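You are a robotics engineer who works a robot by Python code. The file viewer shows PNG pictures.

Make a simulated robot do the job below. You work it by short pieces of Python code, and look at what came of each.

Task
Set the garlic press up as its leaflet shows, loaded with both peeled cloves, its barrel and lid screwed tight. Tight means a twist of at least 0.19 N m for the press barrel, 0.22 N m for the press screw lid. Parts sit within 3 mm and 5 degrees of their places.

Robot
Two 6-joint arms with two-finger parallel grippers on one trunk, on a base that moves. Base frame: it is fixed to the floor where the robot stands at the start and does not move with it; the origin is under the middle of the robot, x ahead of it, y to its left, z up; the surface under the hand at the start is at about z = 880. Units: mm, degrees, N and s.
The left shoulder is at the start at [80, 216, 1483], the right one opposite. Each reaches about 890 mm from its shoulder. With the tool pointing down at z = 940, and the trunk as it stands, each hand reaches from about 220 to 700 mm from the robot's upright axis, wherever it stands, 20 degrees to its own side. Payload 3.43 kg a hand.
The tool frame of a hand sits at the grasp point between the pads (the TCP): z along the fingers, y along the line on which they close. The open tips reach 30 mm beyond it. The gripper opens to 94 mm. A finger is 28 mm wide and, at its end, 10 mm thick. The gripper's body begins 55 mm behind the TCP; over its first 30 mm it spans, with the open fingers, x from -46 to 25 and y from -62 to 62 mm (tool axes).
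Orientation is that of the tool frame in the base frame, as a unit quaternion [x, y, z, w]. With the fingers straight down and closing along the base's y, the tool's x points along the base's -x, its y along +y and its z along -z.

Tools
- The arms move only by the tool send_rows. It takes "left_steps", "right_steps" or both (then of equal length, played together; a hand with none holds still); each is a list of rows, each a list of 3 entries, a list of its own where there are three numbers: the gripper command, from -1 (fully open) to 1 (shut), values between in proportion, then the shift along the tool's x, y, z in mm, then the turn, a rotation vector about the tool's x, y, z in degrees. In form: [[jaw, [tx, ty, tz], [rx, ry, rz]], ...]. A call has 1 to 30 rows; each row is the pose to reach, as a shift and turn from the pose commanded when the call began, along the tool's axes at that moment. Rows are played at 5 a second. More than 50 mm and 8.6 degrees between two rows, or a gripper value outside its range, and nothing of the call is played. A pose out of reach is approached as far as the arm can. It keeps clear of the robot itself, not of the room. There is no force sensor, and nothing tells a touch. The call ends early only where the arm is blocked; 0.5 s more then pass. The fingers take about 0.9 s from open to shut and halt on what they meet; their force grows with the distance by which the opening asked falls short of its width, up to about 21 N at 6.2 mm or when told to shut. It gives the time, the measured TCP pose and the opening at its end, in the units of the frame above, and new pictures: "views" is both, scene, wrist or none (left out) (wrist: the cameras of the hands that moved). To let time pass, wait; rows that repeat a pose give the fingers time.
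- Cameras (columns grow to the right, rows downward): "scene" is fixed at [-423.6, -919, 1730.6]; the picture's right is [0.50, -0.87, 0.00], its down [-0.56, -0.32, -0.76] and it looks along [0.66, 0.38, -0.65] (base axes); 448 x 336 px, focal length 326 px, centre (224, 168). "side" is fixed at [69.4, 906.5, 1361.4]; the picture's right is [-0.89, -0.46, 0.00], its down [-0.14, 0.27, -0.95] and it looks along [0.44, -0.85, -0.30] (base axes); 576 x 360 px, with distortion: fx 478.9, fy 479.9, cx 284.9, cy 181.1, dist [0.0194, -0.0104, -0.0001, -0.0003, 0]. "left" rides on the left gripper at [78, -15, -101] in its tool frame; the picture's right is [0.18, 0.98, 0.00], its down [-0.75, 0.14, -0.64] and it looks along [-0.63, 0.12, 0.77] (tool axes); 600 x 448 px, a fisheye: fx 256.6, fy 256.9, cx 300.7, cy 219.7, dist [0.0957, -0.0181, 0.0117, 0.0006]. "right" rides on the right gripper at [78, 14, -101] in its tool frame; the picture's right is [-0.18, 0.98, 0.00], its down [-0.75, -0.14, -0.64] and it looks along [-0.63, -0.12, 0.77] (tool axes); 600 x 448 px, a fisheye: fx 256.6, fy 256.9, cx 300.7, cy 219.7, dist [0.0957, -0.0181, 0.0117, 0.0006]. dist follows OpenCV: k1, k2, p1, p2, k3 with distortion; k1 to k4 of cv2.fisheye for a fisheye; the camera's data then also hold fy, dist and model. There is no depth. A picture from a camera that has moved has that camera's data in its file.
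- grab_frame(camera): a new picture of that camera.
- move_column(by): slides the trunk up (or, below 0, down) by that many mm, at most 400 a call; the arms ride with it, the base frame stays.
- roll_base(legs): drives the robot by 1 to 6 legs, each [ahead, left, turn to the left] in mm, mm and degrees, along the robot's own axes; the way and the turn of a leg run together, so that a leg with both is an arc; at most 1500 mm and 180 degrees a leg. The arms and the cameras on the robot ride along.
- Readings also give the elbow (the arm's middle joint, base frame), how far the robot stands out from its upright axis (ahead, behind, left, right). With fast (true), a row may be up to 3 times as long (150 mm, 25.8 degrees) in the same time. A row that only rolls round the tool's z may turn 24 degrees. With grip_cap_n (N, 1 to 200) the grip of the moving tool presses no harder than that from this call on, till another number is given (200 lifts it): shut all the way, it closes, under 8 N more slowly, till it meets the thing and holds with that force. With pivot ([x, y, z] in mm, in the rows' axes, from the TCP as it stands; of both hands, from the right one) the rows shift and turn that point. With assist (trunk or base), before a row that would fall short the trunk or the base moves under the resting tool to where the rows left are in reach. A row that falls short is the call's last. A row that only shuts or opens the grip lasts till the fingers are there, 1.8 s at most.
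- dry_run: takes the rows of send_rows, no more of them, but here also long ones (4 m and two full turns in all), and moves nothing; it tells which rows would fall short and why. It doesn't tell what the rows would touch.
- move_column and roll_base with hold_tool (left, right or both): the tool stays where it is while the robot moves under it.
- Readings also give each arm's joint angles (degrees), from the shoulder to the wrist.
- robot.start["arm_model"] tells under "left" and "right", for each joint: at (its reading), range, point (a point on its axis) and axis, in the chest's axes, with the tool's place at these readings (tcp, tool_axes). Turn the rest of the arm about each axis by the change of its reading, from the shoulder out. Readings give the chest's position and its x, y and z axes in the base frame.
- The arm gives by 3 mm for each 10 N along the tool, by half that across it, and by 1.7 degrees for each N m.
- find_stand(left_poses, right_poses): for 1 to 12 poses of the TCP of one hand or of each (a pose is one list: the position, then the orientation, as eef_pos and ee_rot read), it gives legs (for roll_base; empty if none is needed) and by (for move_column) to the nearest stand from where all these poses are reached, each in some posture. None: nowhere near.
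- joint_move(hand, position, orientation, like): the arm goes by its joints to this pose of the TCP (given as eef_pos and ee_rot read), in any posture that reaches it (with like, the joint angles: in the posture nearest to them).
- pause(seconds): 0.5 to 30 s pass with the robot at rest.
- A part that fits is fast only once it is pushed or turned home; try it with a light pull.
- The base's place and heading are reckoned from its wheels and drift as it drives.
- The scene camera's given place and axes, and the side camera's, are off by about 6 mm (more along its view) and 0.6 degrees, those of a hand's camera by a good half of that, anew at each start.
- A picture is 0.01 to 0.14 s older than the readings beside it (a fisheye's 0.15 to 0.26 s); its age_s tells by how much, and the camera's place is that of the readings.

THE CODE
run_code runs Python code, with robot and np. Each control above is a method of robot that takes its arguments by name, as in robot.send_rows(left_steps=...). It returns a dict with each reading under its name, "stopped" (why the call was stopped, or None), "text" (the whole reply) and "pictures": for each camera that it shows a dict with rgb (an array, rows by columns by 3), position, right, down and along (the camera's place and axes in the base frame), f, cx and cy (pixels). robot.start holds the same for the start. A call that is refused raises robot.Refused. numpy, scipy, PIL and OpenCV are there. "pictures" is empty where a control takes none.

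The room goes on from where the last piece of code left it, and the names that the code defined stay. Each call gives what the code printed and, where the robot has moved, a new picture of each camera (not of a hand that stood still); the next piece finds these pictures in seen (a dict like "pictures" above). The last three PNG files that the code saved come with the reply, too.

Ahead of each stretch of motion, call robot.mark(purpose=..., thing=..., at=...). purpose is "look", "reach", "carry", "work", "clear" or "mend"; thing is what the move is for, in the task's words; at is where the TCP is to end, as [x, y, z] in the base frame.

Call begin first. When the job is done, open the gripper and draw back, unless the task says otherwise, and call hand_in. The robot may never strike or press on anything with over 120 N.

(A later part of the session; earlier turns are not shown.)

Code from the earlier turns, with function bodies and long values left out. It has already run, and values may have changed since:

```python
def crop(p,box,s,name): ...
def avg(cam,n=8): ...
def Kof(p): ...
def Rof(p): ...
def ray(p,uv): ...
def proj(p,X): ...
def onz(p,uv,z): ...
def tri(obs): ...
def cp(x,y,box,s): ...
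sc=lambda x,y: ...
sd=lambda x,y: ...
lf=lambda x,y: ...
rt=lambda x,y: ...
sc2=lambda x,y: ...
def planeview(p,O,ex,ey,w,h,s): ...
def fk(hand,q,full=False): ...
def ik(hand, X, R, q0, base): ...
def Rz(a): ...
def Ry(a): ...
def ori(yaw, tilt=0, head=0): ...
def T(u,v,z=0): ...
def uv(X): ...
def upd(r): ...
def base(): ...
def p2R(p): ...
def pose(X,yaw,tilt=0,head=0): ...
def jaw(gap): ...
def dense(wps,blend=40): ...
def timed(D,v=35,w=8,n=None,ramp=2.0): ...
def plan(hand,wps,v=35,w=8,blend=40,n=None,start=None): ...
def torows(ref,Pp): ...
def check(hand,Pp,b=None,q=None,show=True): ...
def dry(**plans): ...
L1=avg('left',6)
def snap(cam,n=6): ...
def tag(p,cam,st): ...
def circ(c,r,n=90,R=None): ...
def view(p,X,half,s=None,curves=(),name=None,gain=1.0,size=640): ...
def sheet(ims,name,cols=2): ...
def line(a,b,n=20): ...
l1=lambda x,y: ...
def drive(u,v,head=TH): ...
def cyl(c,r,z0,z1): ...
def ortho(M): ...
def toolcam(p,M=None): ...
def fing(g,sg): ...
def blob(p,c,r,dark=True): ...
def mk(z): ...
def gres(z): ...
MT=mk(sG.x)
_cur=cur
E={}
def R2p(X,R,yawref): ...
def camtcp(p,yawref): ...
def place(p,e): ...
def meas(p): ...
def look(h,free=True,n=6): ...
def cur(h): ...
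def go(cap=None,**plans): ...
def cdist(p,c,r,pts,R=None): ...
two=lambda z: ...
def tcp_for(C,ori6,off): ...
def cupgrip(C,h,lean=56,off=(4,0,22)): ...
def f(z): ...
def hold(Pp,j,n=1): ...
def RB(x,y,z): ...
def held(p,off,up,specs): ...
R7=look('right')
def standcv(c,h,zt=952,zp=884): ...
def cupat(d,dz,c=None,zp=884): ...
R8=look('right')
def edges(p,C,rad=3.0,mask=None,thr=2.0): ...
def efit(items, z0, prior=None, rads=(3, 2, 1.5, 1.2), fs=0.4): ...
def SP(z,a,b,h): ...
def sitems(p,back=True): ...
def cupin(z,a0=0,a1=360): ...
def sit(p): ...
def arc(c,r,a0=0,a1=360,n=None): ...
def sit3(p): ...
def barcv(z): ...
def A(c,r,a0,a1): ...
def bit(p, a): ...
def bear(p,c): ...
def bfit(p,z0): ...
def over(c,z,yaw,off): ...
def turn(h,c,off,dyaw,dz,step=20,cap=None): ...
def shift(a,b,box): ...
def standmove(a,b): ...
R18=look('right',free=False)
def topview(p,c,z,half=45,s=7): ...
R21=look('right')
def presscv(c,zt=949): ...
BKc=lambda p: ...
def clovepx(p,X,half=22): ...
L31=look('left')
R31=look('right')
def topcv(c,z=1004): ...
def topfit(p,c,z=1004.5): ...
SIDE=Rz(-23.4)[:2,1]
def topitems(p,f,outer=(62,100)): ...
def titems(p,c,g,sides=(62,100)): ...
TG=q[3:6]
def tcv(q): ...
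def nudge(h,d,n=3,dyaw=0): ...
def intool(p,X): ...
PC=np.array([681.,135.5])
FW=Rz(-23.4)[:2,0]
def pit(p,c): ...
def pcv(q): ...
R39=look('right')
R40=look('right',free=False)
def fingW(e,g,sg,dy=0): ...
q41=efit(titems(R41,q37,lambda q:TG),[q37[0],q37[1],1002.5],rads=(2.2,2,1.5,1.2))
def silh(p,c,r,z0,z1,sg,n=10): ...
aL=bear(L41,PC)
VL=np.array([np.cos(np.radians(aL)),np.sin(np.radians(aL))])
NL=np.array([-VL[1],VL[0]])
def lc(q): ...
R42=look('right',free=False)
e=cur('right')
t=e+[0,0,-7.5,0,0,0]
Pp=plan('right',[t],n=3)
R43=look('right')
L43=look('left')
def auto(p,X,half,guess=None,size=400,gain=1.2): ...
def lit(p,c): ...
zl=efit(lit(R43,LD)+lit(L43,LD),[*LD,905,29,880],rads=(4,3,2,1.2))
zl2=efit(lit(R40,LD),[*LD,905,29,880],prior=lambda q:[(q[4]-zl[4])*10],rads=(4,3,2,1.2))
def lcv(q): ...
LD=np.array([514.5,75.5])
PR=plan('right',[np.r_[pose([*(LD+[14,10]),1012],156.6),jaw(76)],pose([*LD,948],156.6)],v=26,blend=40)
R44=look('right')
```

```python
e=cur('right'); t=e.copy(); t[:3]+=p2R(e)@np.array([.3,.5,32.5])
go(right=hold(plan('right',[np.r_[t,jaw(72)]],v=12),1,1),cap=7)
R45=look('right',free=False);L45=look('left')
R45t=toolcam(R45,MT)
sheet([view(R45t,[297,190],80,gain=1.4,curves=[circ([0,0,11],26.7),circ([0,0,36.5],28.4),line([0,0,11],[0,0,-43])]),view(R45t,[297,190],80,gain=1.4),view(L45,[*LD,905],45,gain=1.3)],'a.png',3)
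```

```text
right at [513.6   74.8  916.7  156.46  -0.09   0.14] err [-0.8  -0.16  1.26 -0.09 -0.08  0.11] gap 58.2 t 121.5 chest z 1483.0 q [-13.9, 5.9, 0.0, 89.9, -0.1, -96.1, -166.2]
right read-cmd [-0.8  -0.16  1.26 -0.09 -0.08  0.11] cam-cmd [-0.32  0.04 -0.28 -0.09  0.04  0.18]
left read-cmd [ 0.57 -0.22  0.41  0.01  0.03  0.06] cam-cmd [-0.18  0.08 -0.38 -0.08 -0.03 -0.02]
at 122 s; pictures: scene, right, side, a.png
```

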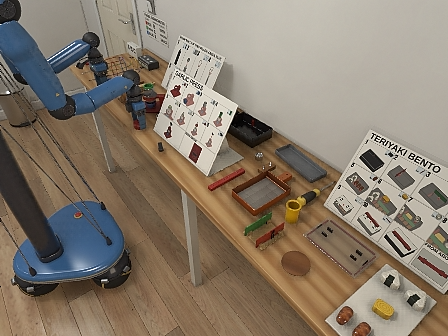

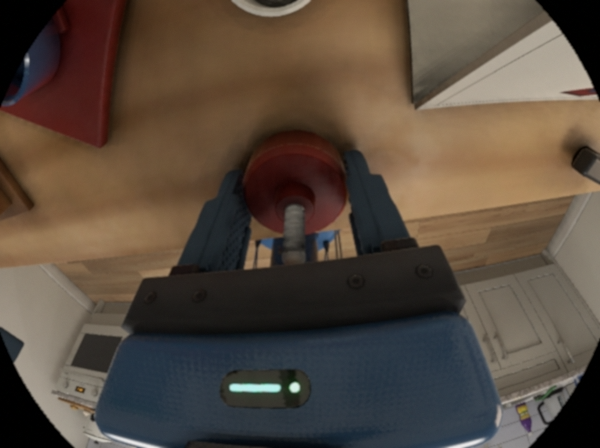

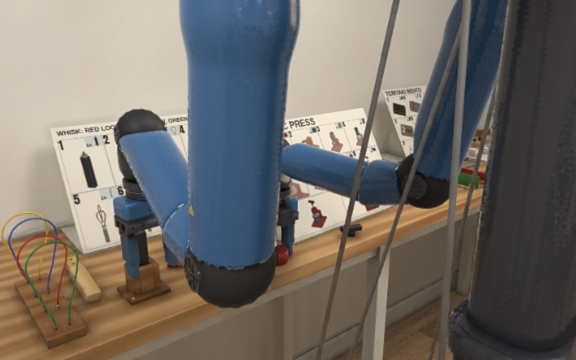

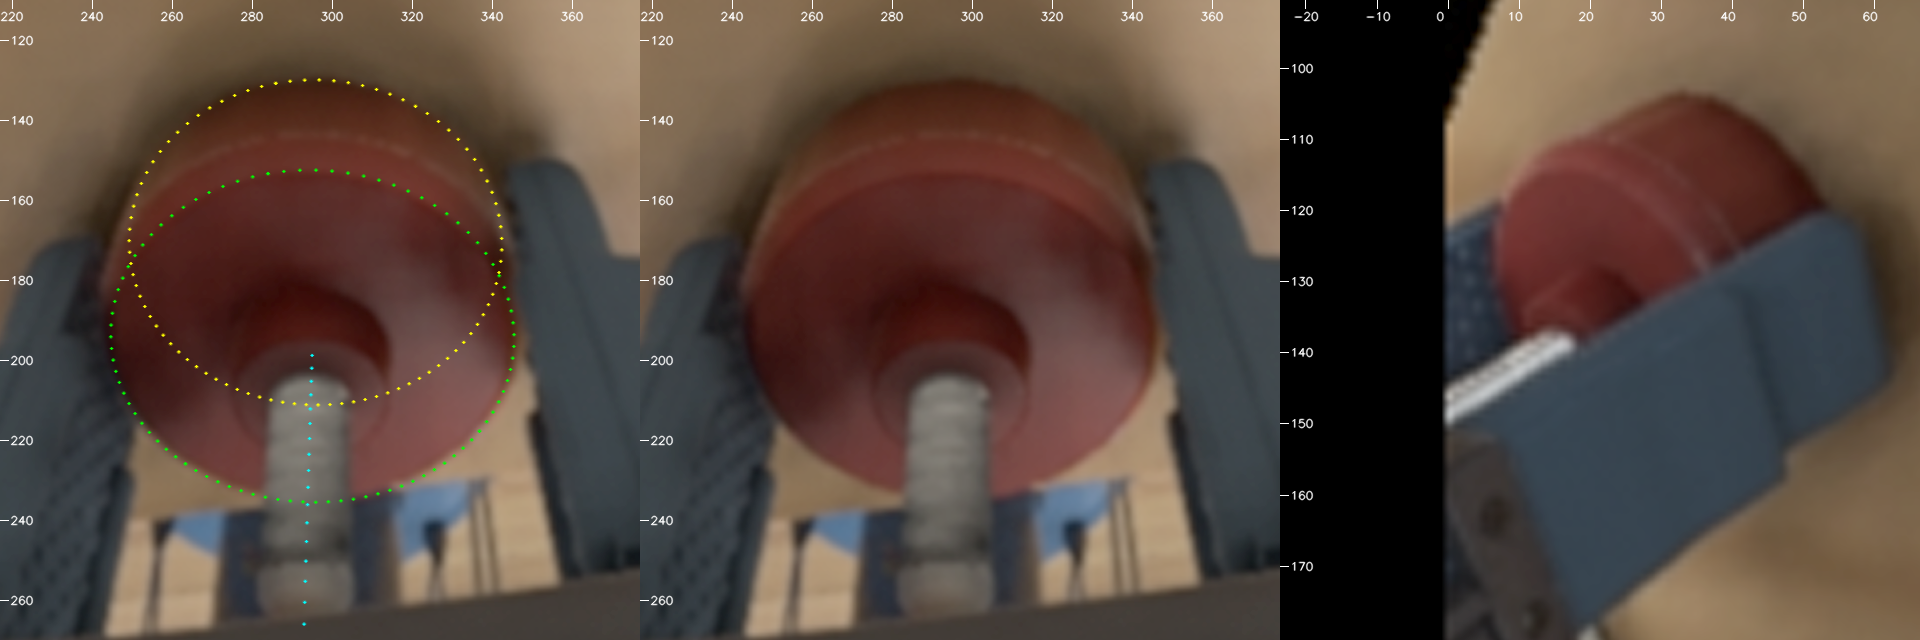

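```python
PC=np.array([679.2,137.5]); r0=cur('right'); LDo=np.array([0.,0,0]); dv=(PC-r0[:2])/np.linalg.norm(PC-r0[:2])
tg=over(PC,1047,165,LDo)
PR=plan('right',[pose([*(r0[:2]+dv*12),985],157),pose([*(PC-dv*75),1050],161,2.5,-10),tg+[0,0,6,0,0,0],tg],v=28,blend=[40,30,8]); check('right',PR)
print([(round(float(np.linalg.norm(p[:2]-PC))),round(p[2]-36.5)) for p in PR])
robot.mark(purpose='carry',thing='press screw lid',at=[*PC,1021])
go(right=PR)
R46=look('right');L46=look('left')
sheet([view(R46,[297,155],70,curves=tcv(np.r_[PC,1003]),gain=1.3),view(L46,[*PC,1005],45,gain=1.3)],'a.png')
```

```text
right 12 rows; ik err 0.0 least margin (np.float64(4.0), 7, array([ -20.36,   22.05,    0.  ,   90.97,   -0.26, -110.98, -164.56])) end [ -23.31   34.25    0.     70.93   -0.   -105.19 -165.3 ]
[(175, 885), (172, 904), (166, 929), (154, 951), (136, 969), (115, 984), (95, 999), (72, 1010), (47, 1015), (21, 1016), (2, 1016), (0, 1010)]
right at [ 680.5   136.   1047.5   165.05   -0.08    0.24] err [ 1.3  -1.5   0.5   0.05 -0.08  0.24] gap 58.2 t 124.4 chest z 1483.0 q [-23.2, 34.8, 0.0, 70.2, -0.1, -105.3, -165.5]
right read-cmd [ 1.3  -1.5   0.5   0.05 -0.08  0.24] cam-cmd [0.05 0.26 1.47 0.07 0.03 0.28]
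left read-cmd [ 0.32 -0.3   0.41  0.02  0.03  0.06] cam-cmd [-0.41  0.11 -0.27 -0.07 -0.02 -0.03]
at 124 s; pictures: scene, right, side, a.png
```

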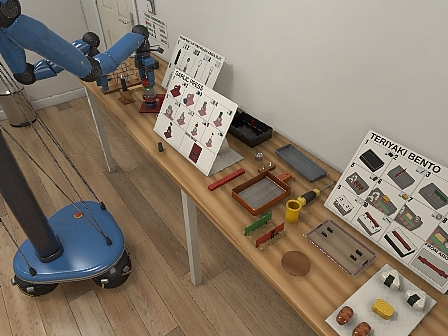

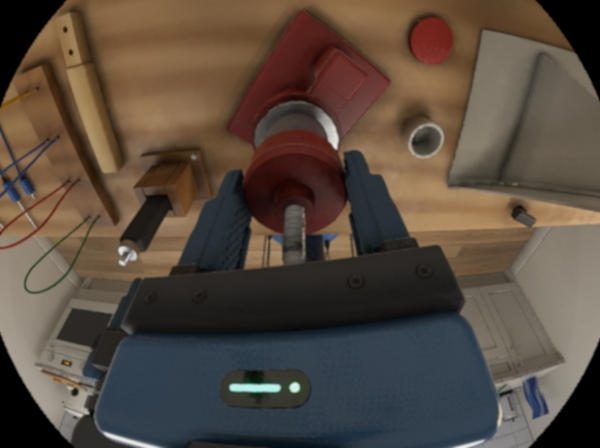

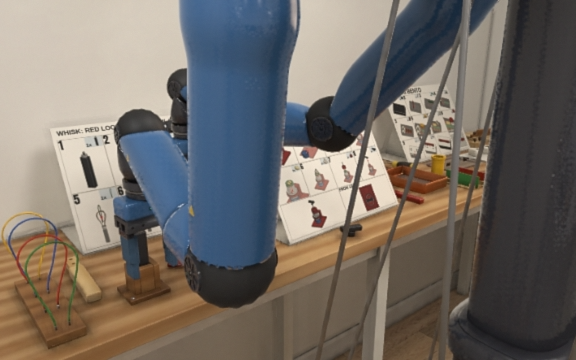

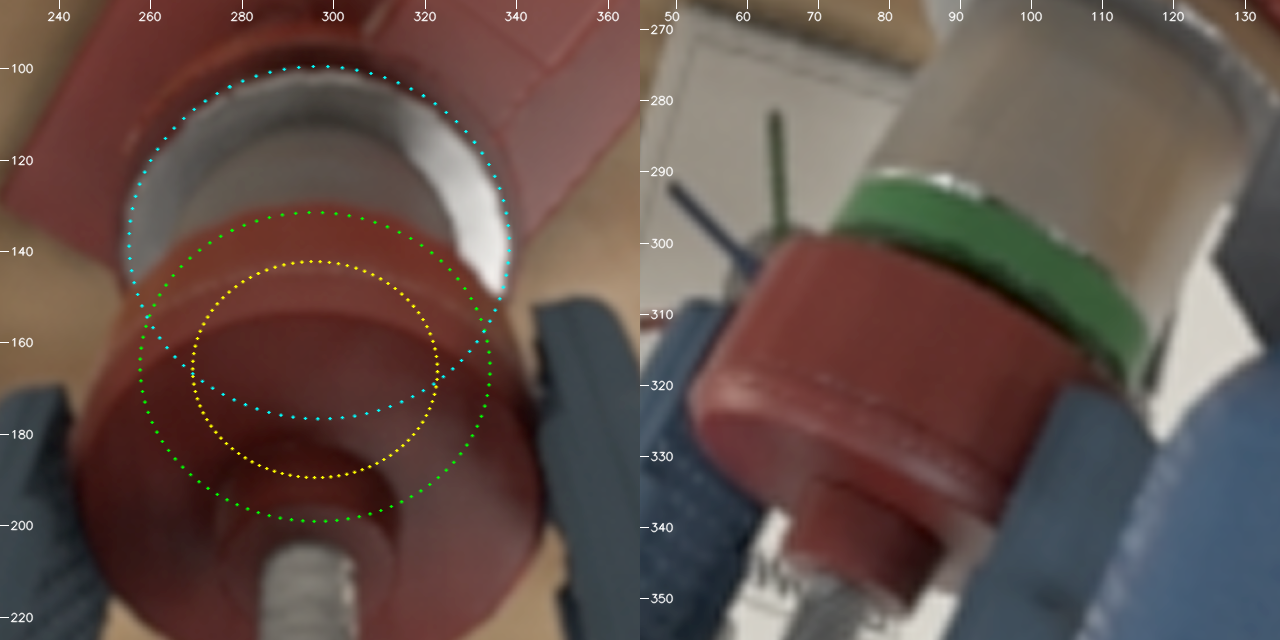

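```python
PCL=np.array([681.,135.5])
def lc(q): return PCL+NL*q[0]
def lat(p,pts,z):  # lateral place, seen from the left camera, of a pixel on the vertical plane through the press
    v=ray(p,pts); o=p['position']; t=((PCL-o[:2])@VL)/(v[...,:2]@VL); X=o+v*np.atleast_1d(t)[:,None] if v.ndim>1 else o+v*t
    return np.c_[(np.atleast_2d(X)[:,:2]-PCL)@NL,np.atleast_2d(X)[:,2]]
def axisfit(p,z0,z1,r,l0=-1.5,sides=(1,-1),fix=False,rads=(3,2,1.2)):
    return efit([(p,(lambda s:(lambda q:silh(p,lc(q),q[1],z0,z1,s,12)))(s),None) for s in sides],[l0,r],prior=(lambda q:[(q[1]-r)*30]) if fix else None,rads=rads)
qr=axisfit(L46,998,1003,24.4,rads=(1.5,1.2))
qb=axisfit(L46,1037,1043,9.5)
ql=axisfit(L46,1013,1028,29.1,sides=(1,),fix=True)
qz=efit([(L46,lambda q:arc([*lc(qb),q[0]],29.1,aL-50,aL+20),None)],[1009]); qz2=efit([(L46,lambda q:arc([*lc(qr),q[0]],24.4,aL-50,aL+50),None)],[996.5],rads=(1.5,1.2))
print('lid-barrel lateral',qb[0]-qr[0],ql[0]-qr[0],'lid bottom over barrel top',qz-qz2)
a0=bear(R46,PC); zt=R46['e'][2]-36.3-(qz-qz2)[0]+7.7
qf=efit([(R46,lambda q:arc([q[0],q[1],zt-TG[2]],TG[1],a0-85,a0+85),None)],PC,rads=(2,1.5,1.2)); print(zt,'press in tool',intool(R46,[*qf,zt]),'along NL',(R46['e'][:2]-qf)@NL)
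view(L46,[*PC,1015],45,gain=1.3,curves=[circ([*lc(qr),qz2[0]],24.4),circ([*lc(qb),qz[0]],29.1),silh(L46,lc(qb),qb[1],1036,1044,1),silh(L46,lc(qb),qb[1],1036,1044,-1)],name='a.png');
```

```text
fit [-1.39 24.03] n 23 med 0.12
fit [-1.78 10.09] n 24 med 0.19
fit [-1.28 29.1 ] n 13 med 0.05
fit [1008.76] n 13 med 0.09
fit [995.7] n 18 med 0.27
lid-barrel lateral -0.384011920794163 0.10812641611328933 lid bottom over barrel top [13.06]
fit [679.31 138.21] n 33 med 0.34
1005.5847395883276 press in tool [-0.24 -0.84 41.66] along NL 0.4397645286833983
at 124 s; pictures: a.png
```

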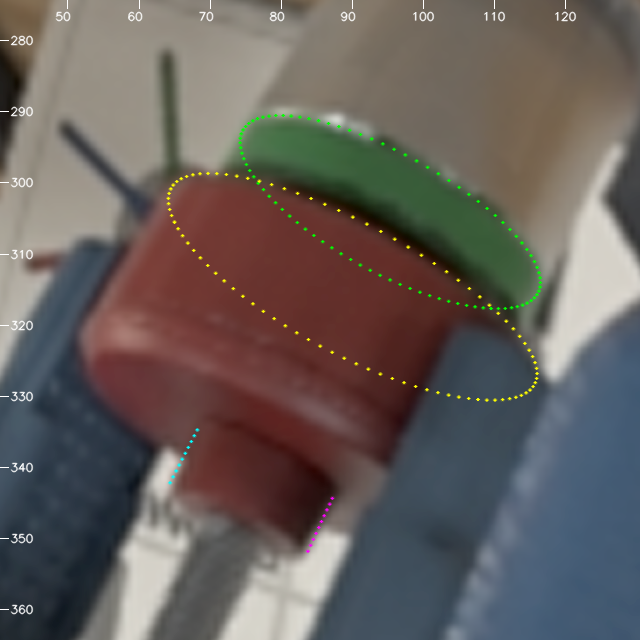

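```python
nudge('right',[0,-.3,21],n=6)
R47=look('right',free=False);L47=look('left')
def lidz(L,z0):
    return efit([(L,lambda q:arc([*lc(qr),q[0]],29.1,aL-50,aL+10),None)],[z0],rads=(4,3,2,1.2))[0]
z47=lidz(L47,qz[0]-21)
sheet([view(R47,[297,165],70,gain=1.3),view(L47,[*PC,1000],45,gain=1.3,curves=[circ([*lc(qr),z47],29.1)])],'a.png')
```

```text
right at [ 679.5   137.4  1028.7   165.05   -0.08    0.24] err [ 0.08 -0.23  2.45  0.04 -0.08  0.18] gap 58.2 t 125.7 chest z 1483.1 q [-23.2, 34.4, 0.0, 67.5, -0.1, -102.0, -165.4]
right read-cmd [ 0.08 -0.23  2.45  0.04 -0.08  0.18] cam-cmd [-0.05  0.63  1.4  -0.    0.05  0.11]
left read-cmd [ 0.23 -0.38  0.59  0.03  0.03  0.05] cam-cmd [-0.58  0.01 -0.17 -0.07 -0.03 -0.05]
fit [990.01] n 12 med 0.34
at 126 s; pictures: scene, right, side, a.png
```

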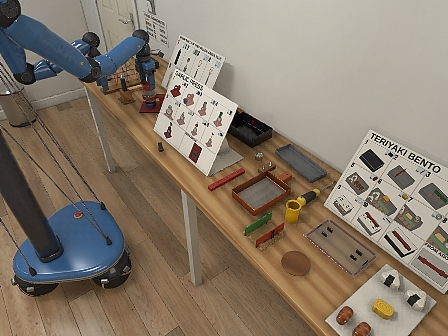

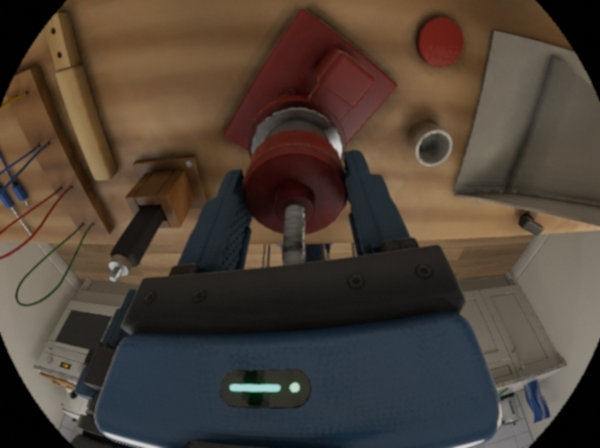

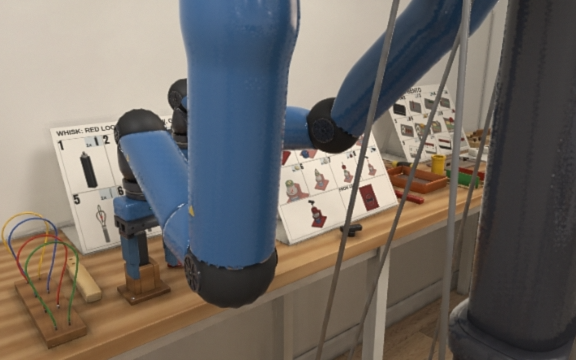

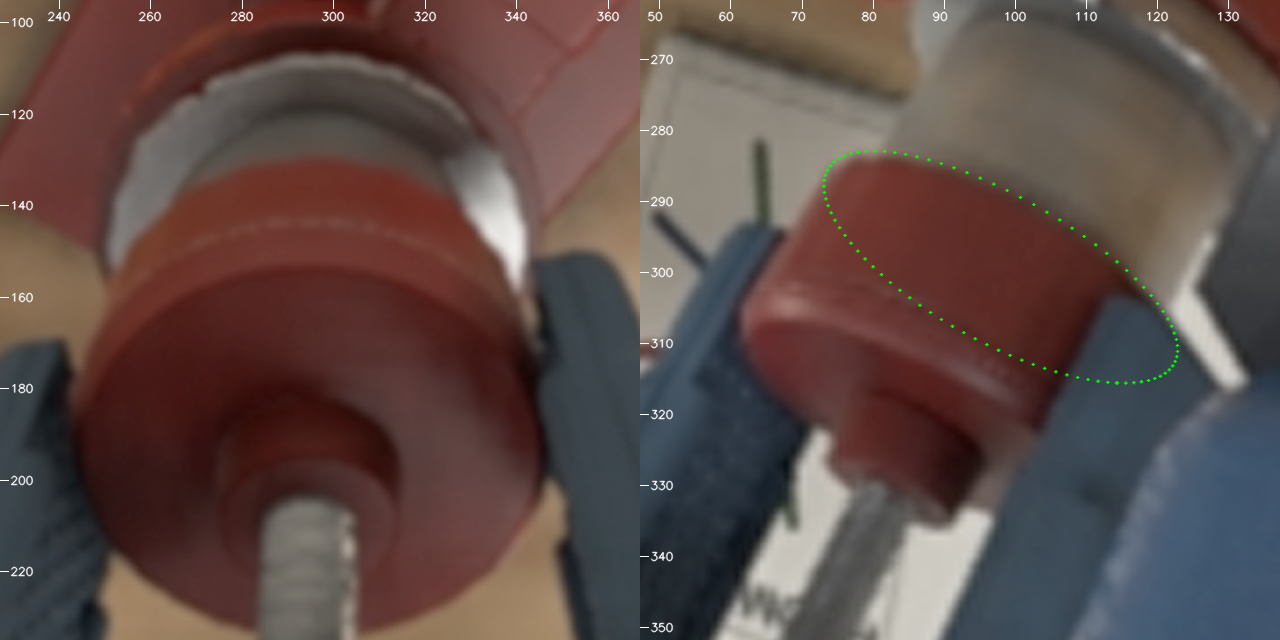

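```python
CL=cur('right')[:2]+[0,.1]
robot.mark(purpose='work',thing='press screw lid',at=[*CL,1026])
turn('right',CL,LDo,-180,-1.6)
R48=look('right',free=False);L48=look('left')
def stmove(a,b):
    ref=shift(a,b,(30,185,66,226)); print('stand corner',shift(a,b,(108,178,136,198))-ref,'ref',ref)
stmove(L47,L48); z48=lidz(L48,z47-1.5)
sheet([view(R48,[297,165],70,gain=1.3),view(L48,[*PC,980],75,gain=1.3,curves=[circ([*lc(qr),z48],29.1)])],'a.png')
```

```text
right at [ 679.5   137.2  1025.3   -15.17   -0.1     0.13] err [ 0.08 -0.53  0.65 -0.19 -0.1   0.13] gap 58.1 t 128.1 chest z 1483.0 q [-23.3, 34.2, 0.0, 67.4, -0.2, -101.7, 14.8]
right read-cmd [ 0.08 -0.53  0.65 -0.19 -0.1   0.13] cam-cmd [ 1.54 -0.06  0.93 -0.25 -0.25  0.06]
left read-cmd [ 0.48 -0.03  0.44  0.03  0.03  0.05] cam-cmd [-0.35  0.35 -0.33 -0.06 -0.04 -0.04]
stand corner [0.34 0.85] ref [0.11 0.04]
fit [986.92] n 12 med 0.2
at 128 s; pictures: scene, right, side, a.png
```

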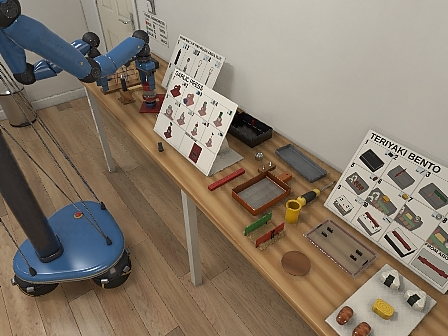

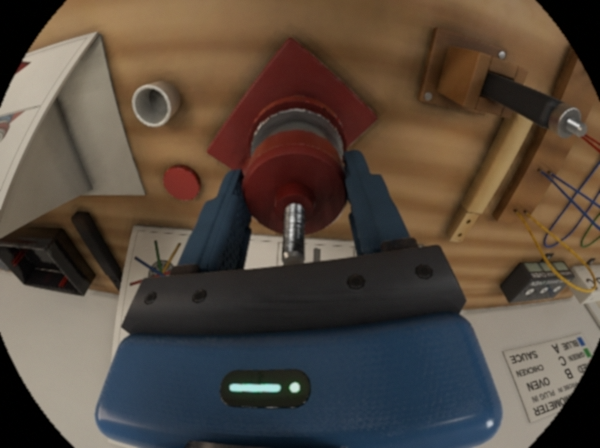

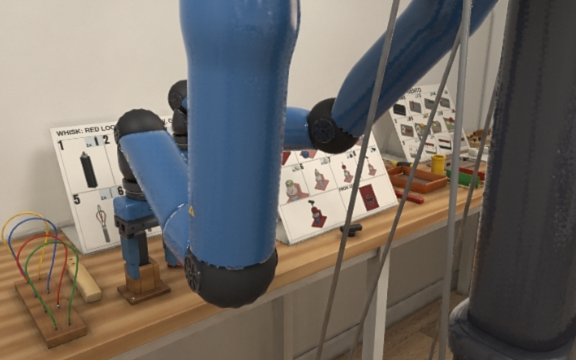

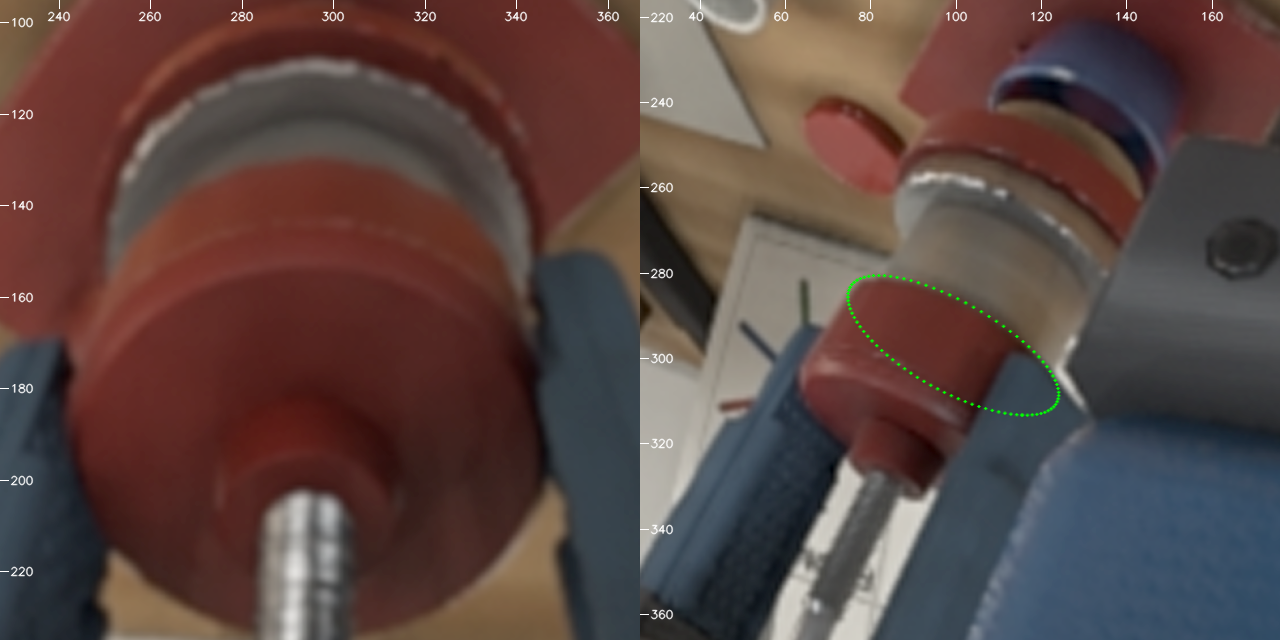

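```python
for i in range(6):
    turn('right',CL,LDo,-25,-1.0 if i==0 else -.5,step=13,cap=5)
    er=_cur('right')-E['right']
    if er[3]>.18: break
R49=look('right',free=False);L49=look('left')
stmove(L47,L49); z49=lidz(L49,z48-1)
sheet([view(R49,[297,165],70,gain=1.3),view(L49,[*PC,980],75,gain=1.3,curves=[circ([*lc(qr),z49],29.1)])],'a.png')
```

```text
right at [ 679.8   137.2  1025.9   -40.35    0.04    0.11] err [ 0.38 -0.53  2.25 -0.36  0.04  0.11] gap 58.2 t 129.0 chest z 1483.0 q [-23.2, 34.2, 0.0, 67.3, -0.1, -101.5, 40.0]
right at [ 679.8   137.3  1025.6   -65.09   -0.16   -0.03] err [ 0.38 -0.43  2.45 -0.11 -0.16 -0.03] gap 57.9 t 129.7 chest z 1483.0 q [-23.2, 34.2, 0.0, 67.2, -0.1, -101.5, 64.8]
right at [ 679.8   137.2  1025.4   -89.84    0.08    0.08] err [ 0.38 -0.53  2.75  0.15  0.08  0.08] gap 57.9 t 130.4 chest z 1483.0 q [-23.2, 34.2, 0.0, 67.1, 0.0, -101.4, 89.5]
right at [ 679.4   138.2  1024.5  -115.07    0.1     0.06] err [-0.02  0.47  2.35 -0.08  0.1   0.06] gap 57.9 t 131.1 chest z 1483.0 q [-23.2, 34.2, 0.0, 67.0, 0.0, -101.4, 114.7]
right at [ 678.3   138.5  1023.1  -140.01    0.11    0.04] err [-1.12  0.77  1.45 -0.03  0.11  0.04] gap 58.0 t 131.8 chest z 1483.0 q [-23.2, 34.2, 0.0, 66.9, 0.0, -101.2, 139.7]
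right at [ 678.3   138.4  1022.8  -165.18    0.13   -0.1 ] err [-1.12  0.67  1.65 -0.2   0.13 -0.1 ] gap 58.0 t 132.6 chest z 1483.0 q [-23.2, 34.2, 0.0, 66.9, 0.0, -101.1, 164.7]
right read-cmd [-1.12  0.67  1.65 -0.2   0.13 -0.1 ] cam-cmd [-0.15 -0.18  2.54 -0.07  0.15  0.14]
left read-cmd [0.26 0.03 0.42 0.04 0.03 0.05] cam-cmd [-0.56  0.31 -0.24 -0.06 -0.04 -0.05]
stand corner [0.26 0.34] ref [0.26 0.18]
fit [984.91] n 12 med 0.15
at 133 s; pictures: scene, right, side, a.png
```

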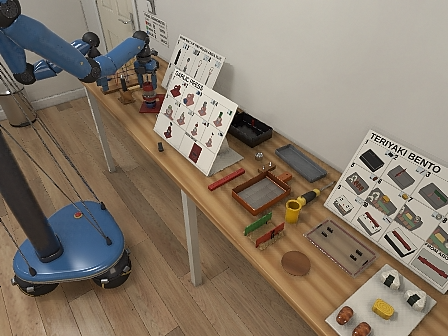

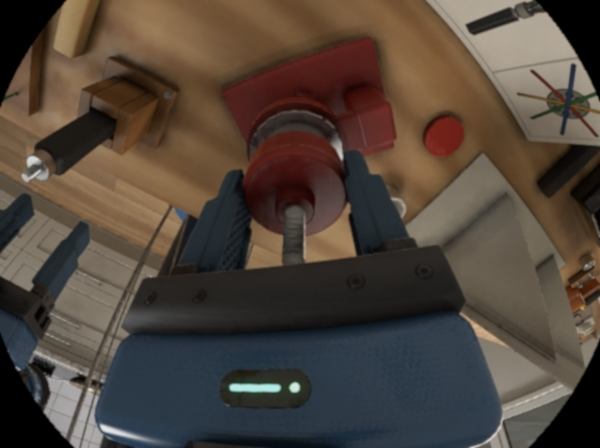

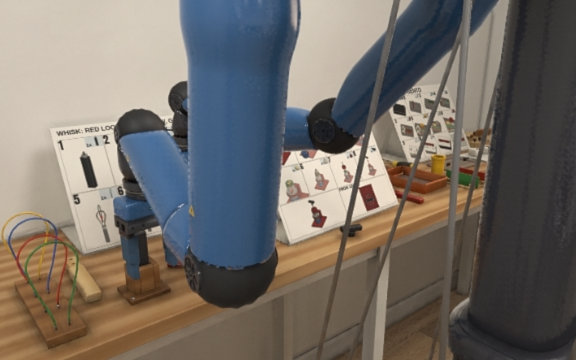

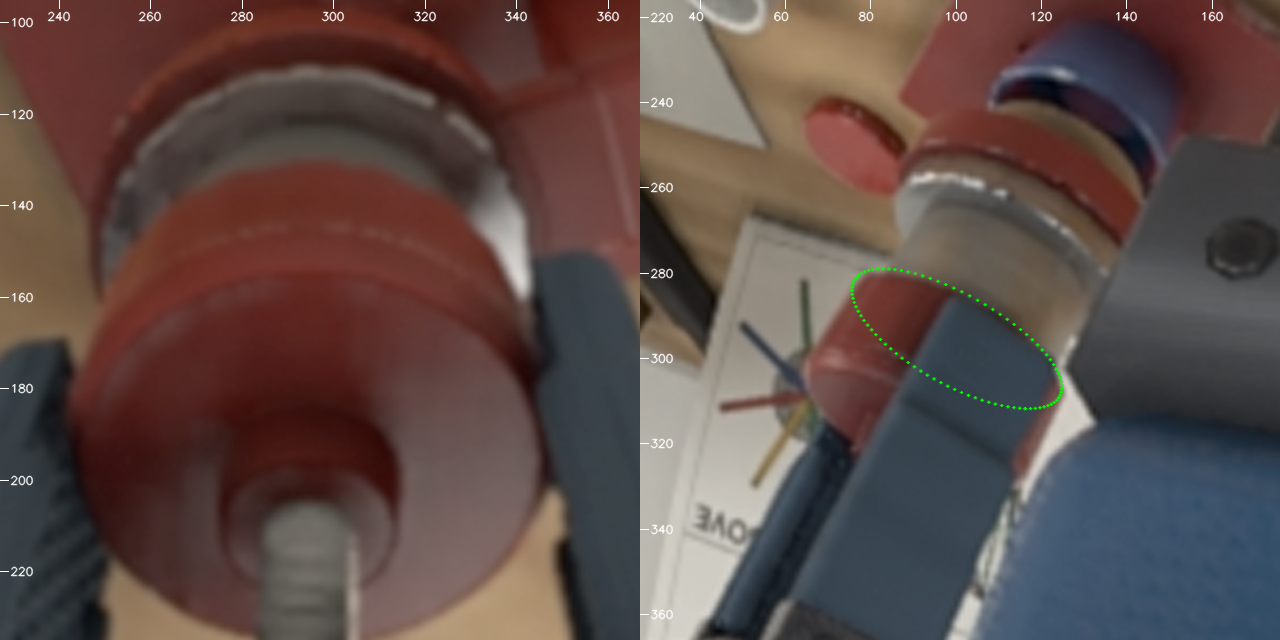

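```python
e=cur('right'); a=e.copy(); a[2]=1022.8; a[:2]=CL+[-.3,.2]
go(right=np.array([np.r_[a,jaw(70)]]*3))
turn('right',a[:2],LDo,135,0,step=23)
e=cur('right'); go(right=np.array([np.r_[e,1]]),cap=5)
R50=look('right',free=False)
for i in range(6):
    turn('right',a[:2],LDo,-20,-2.0 if i==0 else -.3,step=10,cap=5)
    er=_cur('right')-E['right']
    if er[3]>.2: break
R51=look('right',free=False);L51=look('left')
stmove(L47,L51); z51=lidz(L51,z49-1)
sheet([view(R51,[297,165],70,gain=1.3),view(L51,[*PC,980],75,gain=1.3,curves=[circ([*lc(qr),z51],29.1)])],'a.png')
```

```text
right at [ 678.5   138.3  1023.2  -165.18    0.13   -0.1 ] err [-0.62  0.37  0.4  -0.2   0.13 -0.1 ] gap 69.8 t 133.2 chest z 1483.0 q [-23.2, 34.1, 0.0, 67.1, 0.0, -101.3, 164.8]
right at [ 679.3   137.5  1024.5   -29.91    0.05   -0.25] err [ 0.18 -0.43  1.7   0.08  0.05 -0.25] gap 69.8 t 135.0 chest z 1483.0 q [-23.3, 34.0, 0.0, 67.4, 0.0, -101.2, 29.6]
right at [ 680.2   137.5  1023.6   -29.91    0.05   -0.25] err [ 1.08 -0.43  0.8   0.08  0.05 -0.25] gap 58.7 t 136.6 chest z 1483.0 q [-23.3, 34.0, 0.0, 67.3, -0.1, -101.2, 29.5]
right read-cmd [ 1.08 -0.43  0.8   0.08  0.05 -0.25] cam-cmd [ 0.82 -0.1   1.68  0.05 -0.27 -0.13]
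right at [ 680.    137.6  1023.3   -50.05   -0.35   -0.21] err [ 0.88 -0.33  2.5  -0.07 -0.35 -0.21] gap 58.6 t 137.4 chest z 1482.4 q [-23.3, 34.0, 0.0, 67.2, -0.3, -101.0, 49.8]
right at [ 678.6   137.8  1021.7   -69.96   -0.32   -0.06] err [-0.52 -0.13  1.2   0.03 -0.32 -0.06] gap 58.6 t 138.1 chest z 1482.3 q [-23.3, 34.0, 0.0, 67.1, -0.3, -101.0, 69.7]
right at [ 678.6   137.9  1021.5   -90.24   -0.49    0.  ] err [-0.52 -0.03  1.3  -0.26 -0.49  0.  ] gap 58.5 t 138.9 chest z 1482.3 q [-23.4, 34.1, 0.0, 67.0, -0.5, -101.0, 89.9]
right at [ 679.4   138.5  1022.1  -109.95   -0.09   -0.07] err [ 0.28  0.57  2.2   0.03 -0.09 -0.07] gap 58.8 t 139.6 chest z 1482.3 q [-23.3, 34.0, 0.0, 66.9, -0.1, -100.9, 109.6]
right at [ 679.5   138.6  1021.9  -130.1    -0.21   -0.1 ] err [ 0.38  0.67  2.3  -0.11 -0.21 -0.1 ] gap 58.8 t 140.3 chest z 1482.3 q [-23.3, 34.1, 0.0, 66.9, -0.2, -100.8, 129.8]
right at [ 679.5   138.6  1021.7  -150.2    -0.25    0.05] err [ 0.38  0.67  2.4  -0.22 -0.25  0.05] gap 58.6 t 141.1 chest z 1481.8 q [-23.4, 34.0, 0.0, 66.9, -0.3, -100.9, 149.8]
right read-cmd [ 0.38  0.67  2.4  -0.22 -0.25  0.05] cam-cmd [ 0.14  0.16  1.71 -0.11 -0.17  0.03]
left read-cmd [ 0.5  -0.51  0.3   0.04  0.14  0.03] cam-cmd [-0.34 -0.2  -0.38 -0.06 -0.01 -0.04]
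stand corner [0.28 0.25] ref [0.23 0.21]
fit [983.48] n 12 med 0.48
at 141 s; pictures: scene, right, side, a.png
```

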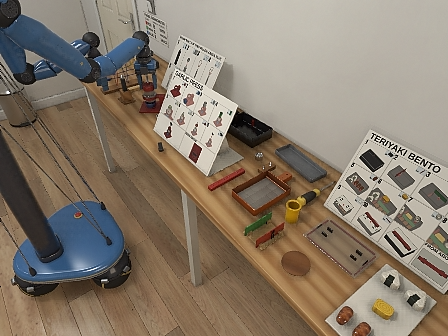

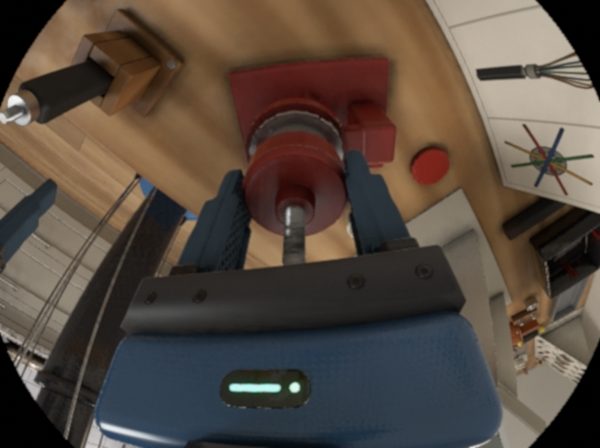

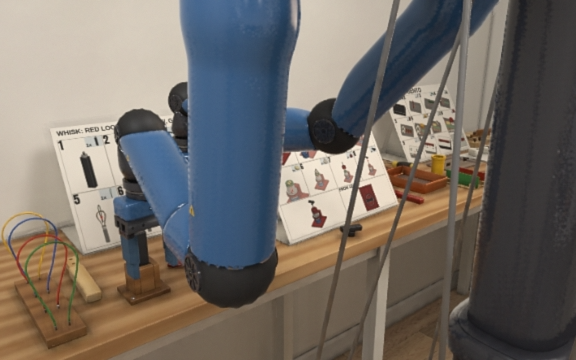

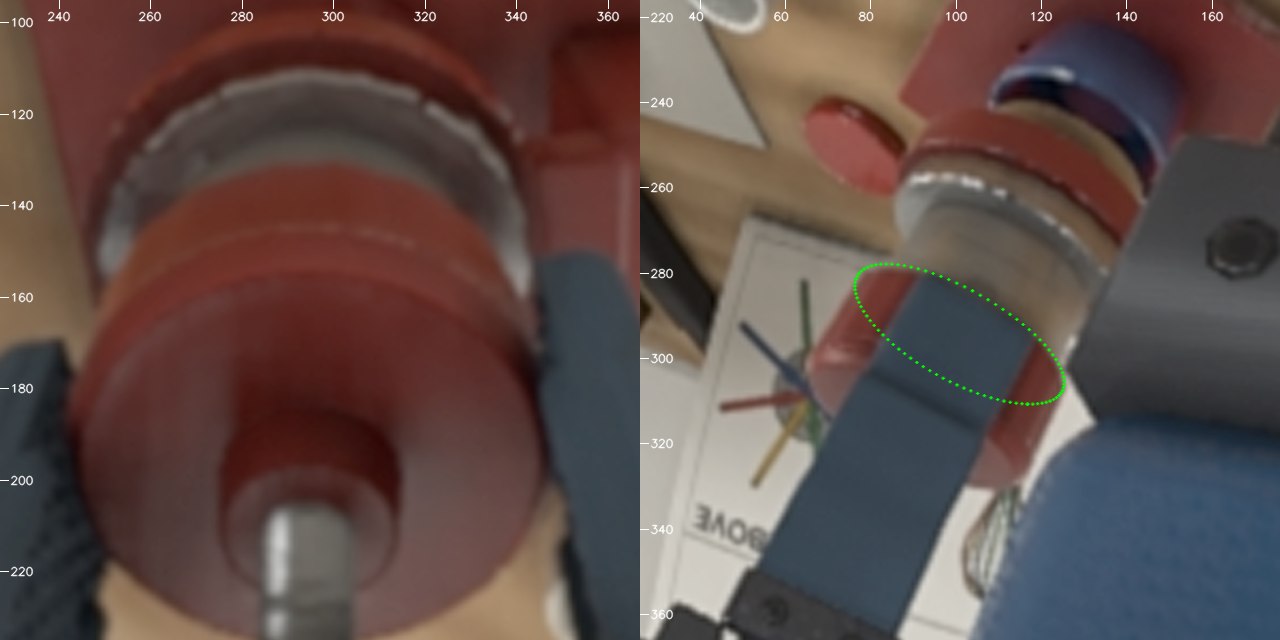

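```python
def zedge(L,r,z0,a0,a1,rads=(1.5,1.2)):
    return efit([(L,lambda q:arc([*lc(qr),q[0]],r,aL+a0,aL+a1,14),None)],[z0],rads=rads)[0]
import io,contextlib
with contextlib.redirect_stdout(io.StringIO()):
    out=[(n,zedge(L,29.1,z,25,55),zedge(L,37,950,0,50,(3,2,1.2))) for n,L,z in [('0',L47,990),('180',L48,987),('330',L49,985),('450',L51,983.5)]]
for n,a,b in out: print(n,round(a,2),round(b,2),round(a-b,2))
print('lid in hand',shift(R50,R51,(270,170,320,235)),shift(R47,R49,(270,170,320,235)))
sheet([view(L,[88,280],28,gain=1.3,size=480) for L in (L47,L48,L49,L51)]+[view(R,[295,200],60,gain=1.3,size=480) for R in (R47,R49,R50,R51)],'a.png',4)
```

```text
0 990.65 951.62 39.03
180 987.48 951.65 35.82
330 985.97 951.7 34.27
450 984.58 951.7 32.88
lid in hand [-2.91  0.37] [0.74 1.21]
at 141 s; pictures: a.png
```

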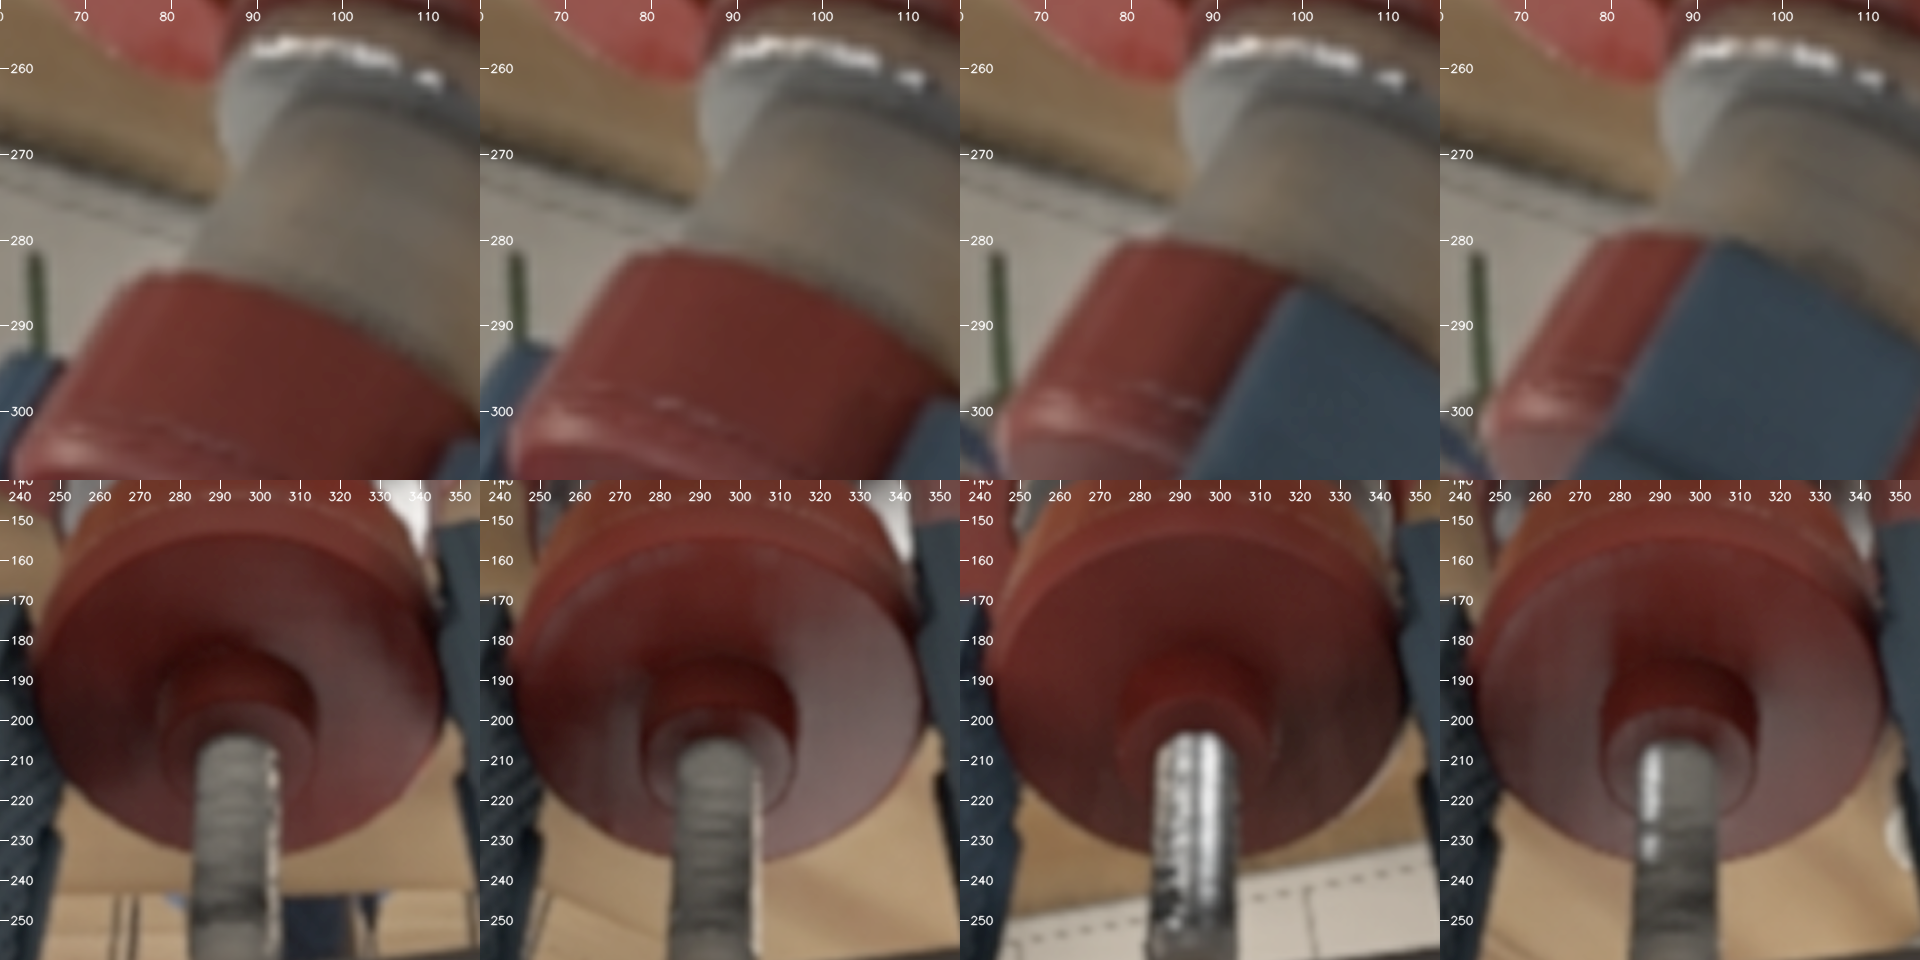

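```python
e=cur('right'); a=e.copy(); a[2]=1021.0; a[:2]=[679.2,138.1]
go(right=np.array([np.r_[a,jaw(70)]]*3))
turn('right',a[:2],LDo,200,0,step=23)
e=cur('right'); go(right=np.array([np.r_[e,1]]),cap=5.5)
R52=look('right',free=False); b0=_cur('right')[3]-E['right'][3]
tot=0
for i in range(8):
    turn('right',a[:2],LDo,-25,-2.0 if i==0 else -.3,step=13,cap=5.5); tot+=25
    er=_cur('right')-E['right']
    if er[3]>.22: break
R53=look('right',free=False);L53=look('left')
stmove(L47,L53)
with contextlib.redirect_stdout(io.StringIO()): v=(zedge(L53,29.1,983.5,25,55,(2.5,1.5,1.2)),zedge(L53,37,950,0,50,(3,2,1.2)))
print(tot,v,v[0]-v[1])
sheet([view(R53,[297,165],70,gain=1.3),view(L53,[*PC,980],75,gain=1.3)],'a.png')
```

```text
right at [ 679.7   139.   1021.7  -150.2    -0.25    0.05] err [ 0.5   0.9   0.7  -0.22 -0.25  0.05] gap 69.6 t 142.0 chest z 1483.1 q [-23.3, 34.1, 0.0, 66.8, -0.2, -100.9, 149.8]
right at [ 679.7   137.8  1022.7    50.16   -0.2     0.16] err [ 0.5  -0.3   1.7   0.14 -0.2   0.16] gap 69.6 t 144.4 chest z 1483.1 q [-23.3, 34.2, 0.0, 66.6, -0.1, -101.0, -50.5]
right at [ 679.9   138.2  1023.1    50.05    0.2    -0.16] err [ 0.7   0.1   2.1   0.04  0.2  -0.16] gap 58.7 t 146.0 chest z 1483.1 q [-23.2, 34.0, 0.0, 67.0, 0.1, -100.9, -50.5]
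right read-cmd [ 0.7   0.1   2.1   0.04  0.2  -0.16] cam-cmd [ 0.8   1.69  1.44  0.14  0.13 -0.21]
right at [ 680.    137.8  1022.6    24.96    0.07   -0.34] err [ 0.8  -0.3   3.6  -0.06  0.07 -0.34] gap 58.7 t 146.7 chest z 1483.2 q [-23.2, 34.0, 0.0, 66.9, 0.1, -100.6, -25.4]
right at [ 680.1   136.7  1020.3    -0.34   -0.23   -0.23] err [ 0.9  -1.4   1.6  -0.36 -0.23 -0.23] gap 58.2 t 147.5 chest z 1483.1 q [-23.3, 34.0, 0.0, 66.8, -0.2, -100.5, 0.0]
right at [ 680.    136.5  1020.1   -25.07   -0.3    -0.29] err [ 0.8  -1.6   1.7  -0.09 -0.3  -0.29] gap 58.2 t 148.2 chest z 1483.1 q [-23.3, 34.0, 0.0, 66.8, -0.3, -100.5, 24.7]
right at [ 679.5   137.4  1020.5   -50.05   -0.25   -0.26] err [ 0.3  -0.7   2.4  -0.07 -0.25 -0.26] gap 58.2 t 149.0 chest z 1483.1 q [-23.3, 33.9, 0.0, 66.7, -0.2, -100.5, 49.6]
right at [ 678.4   138.5  1019.4   -74.89    0.07    0.09] err [-0.8   0.4   1.6   0.1   0.07  0.09] gap 59.0 t 149.8 chest z 1483.1 q [-23.3, 34.0, 0.0, 66.3, 0.0, -100.5, 74.6]
right at [ 678.8   138.4  1019.1   -99.66   -0.16    0.01] err [-0.4   0.3   1.6   0.33 -0.16  0.01] gap 58.4 t 150.5 chest z 1482.5 q [-23.4, 33.9, 0.0, 66.5, -0.2, -100.4, 99.4]
right read-cmd [-0.4   0.3   1.6   0.33 -0.16  0.01] cam-cmd [ 1.   -0.15  0.46  0.35 -0.32  0.09]
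left read-cmd [ 0.28 -1.32 -0.59  0.04  0.04  0.17] cam-cmd [ 0.09  0.58 -0.81 -0.01 -0.07 -0.  ]
stand corner [0.4  0.77] ref [0.12 0.02]
150 (np.float64(982.8037463172195), np.float64(951.3949732496651)) 31.40877306755442
at 150 s; pictures: scene, right, side, a.png
```

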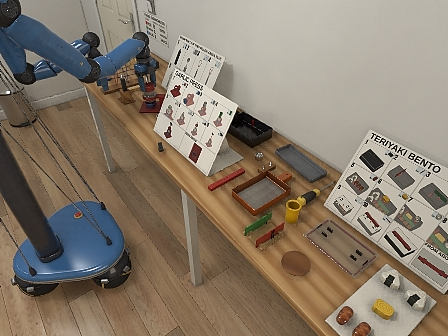

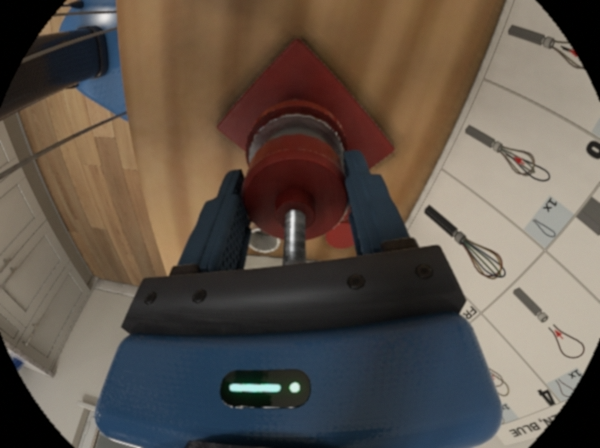

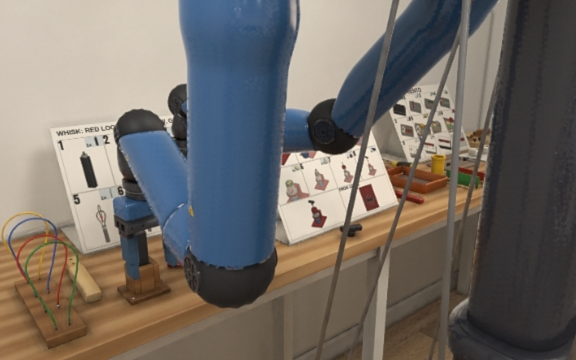

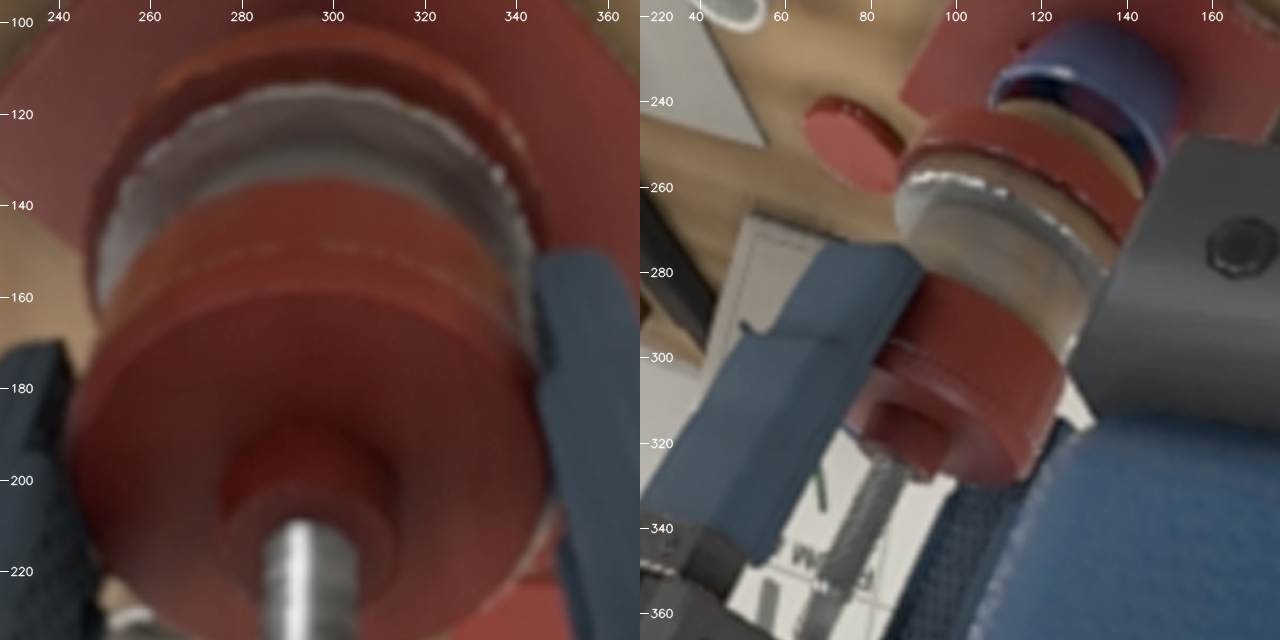

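```python
e=cur('right'); t=e.copy(); t[2]-=2.5
go(right=np.array([np.r_[e,1],np.r_[e,1],np.r_[t,1]]),cap=200)
for i in range(12):
    turn('right',a[:2],LDo,-1.2 if i==0 else -2.5,0)
    er=_cur('right')-E['right']
    if er[3]>.85: break
R54=look('right',free=False);L54=look('left')
stmove(L47,L54)
print('stand in right picture', [np.degrees(np.arctan2(*(onz(R,b_,887)-onz(R,a_,887))[1::-1])) for R,a_,b_ in [(R53,(298,39),(395,151))]])
sheet([view(R54,[297,130],110,gain=1.3),view(L54,[*PC,960],85,gain=1.3)],'a.png')
```

```text
right at [ 678.8   138.2  1019.1   -99.98   -0.32    0.03] err [-0.4   0.1   4.1   0.01 -0.32  0.03] gap 57.9 t 151.5 chest z 1482.9 q [-23.3, 34.1, 0.0, 66.1, -0.2, -100.2, 99.7]
right at [ 678.8   138.2  1019.1  -100.3    -0.16    0.01] err [-0.4   0.1   4.1   0.88 -0.16  0.01] gap 57.9 t 152.2 chest z 1482.8 q [-23.3, 34.2, 0.0, 66.0, -0.2, -100.2, 100.0]
right read-cmd [-0.4   0.1   4.1   0.88 -0.16  0.01] cam-cmd [ 0.27  0.39  2.93  0.76 -0.28  0.32]
left read-cmd [-1.57 -0.53 -0.61  0.04  0.02  0.03] cam-cmd [-1.23  0.87 -0.46  0.01  0.02 -0.09]
stand corner [0.29 0.3 ] ref [0.4  0.38]
stand in right picture [np.float64(-65.79644137200138)]
at 152 s; pictures: scene, side, a.png
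```

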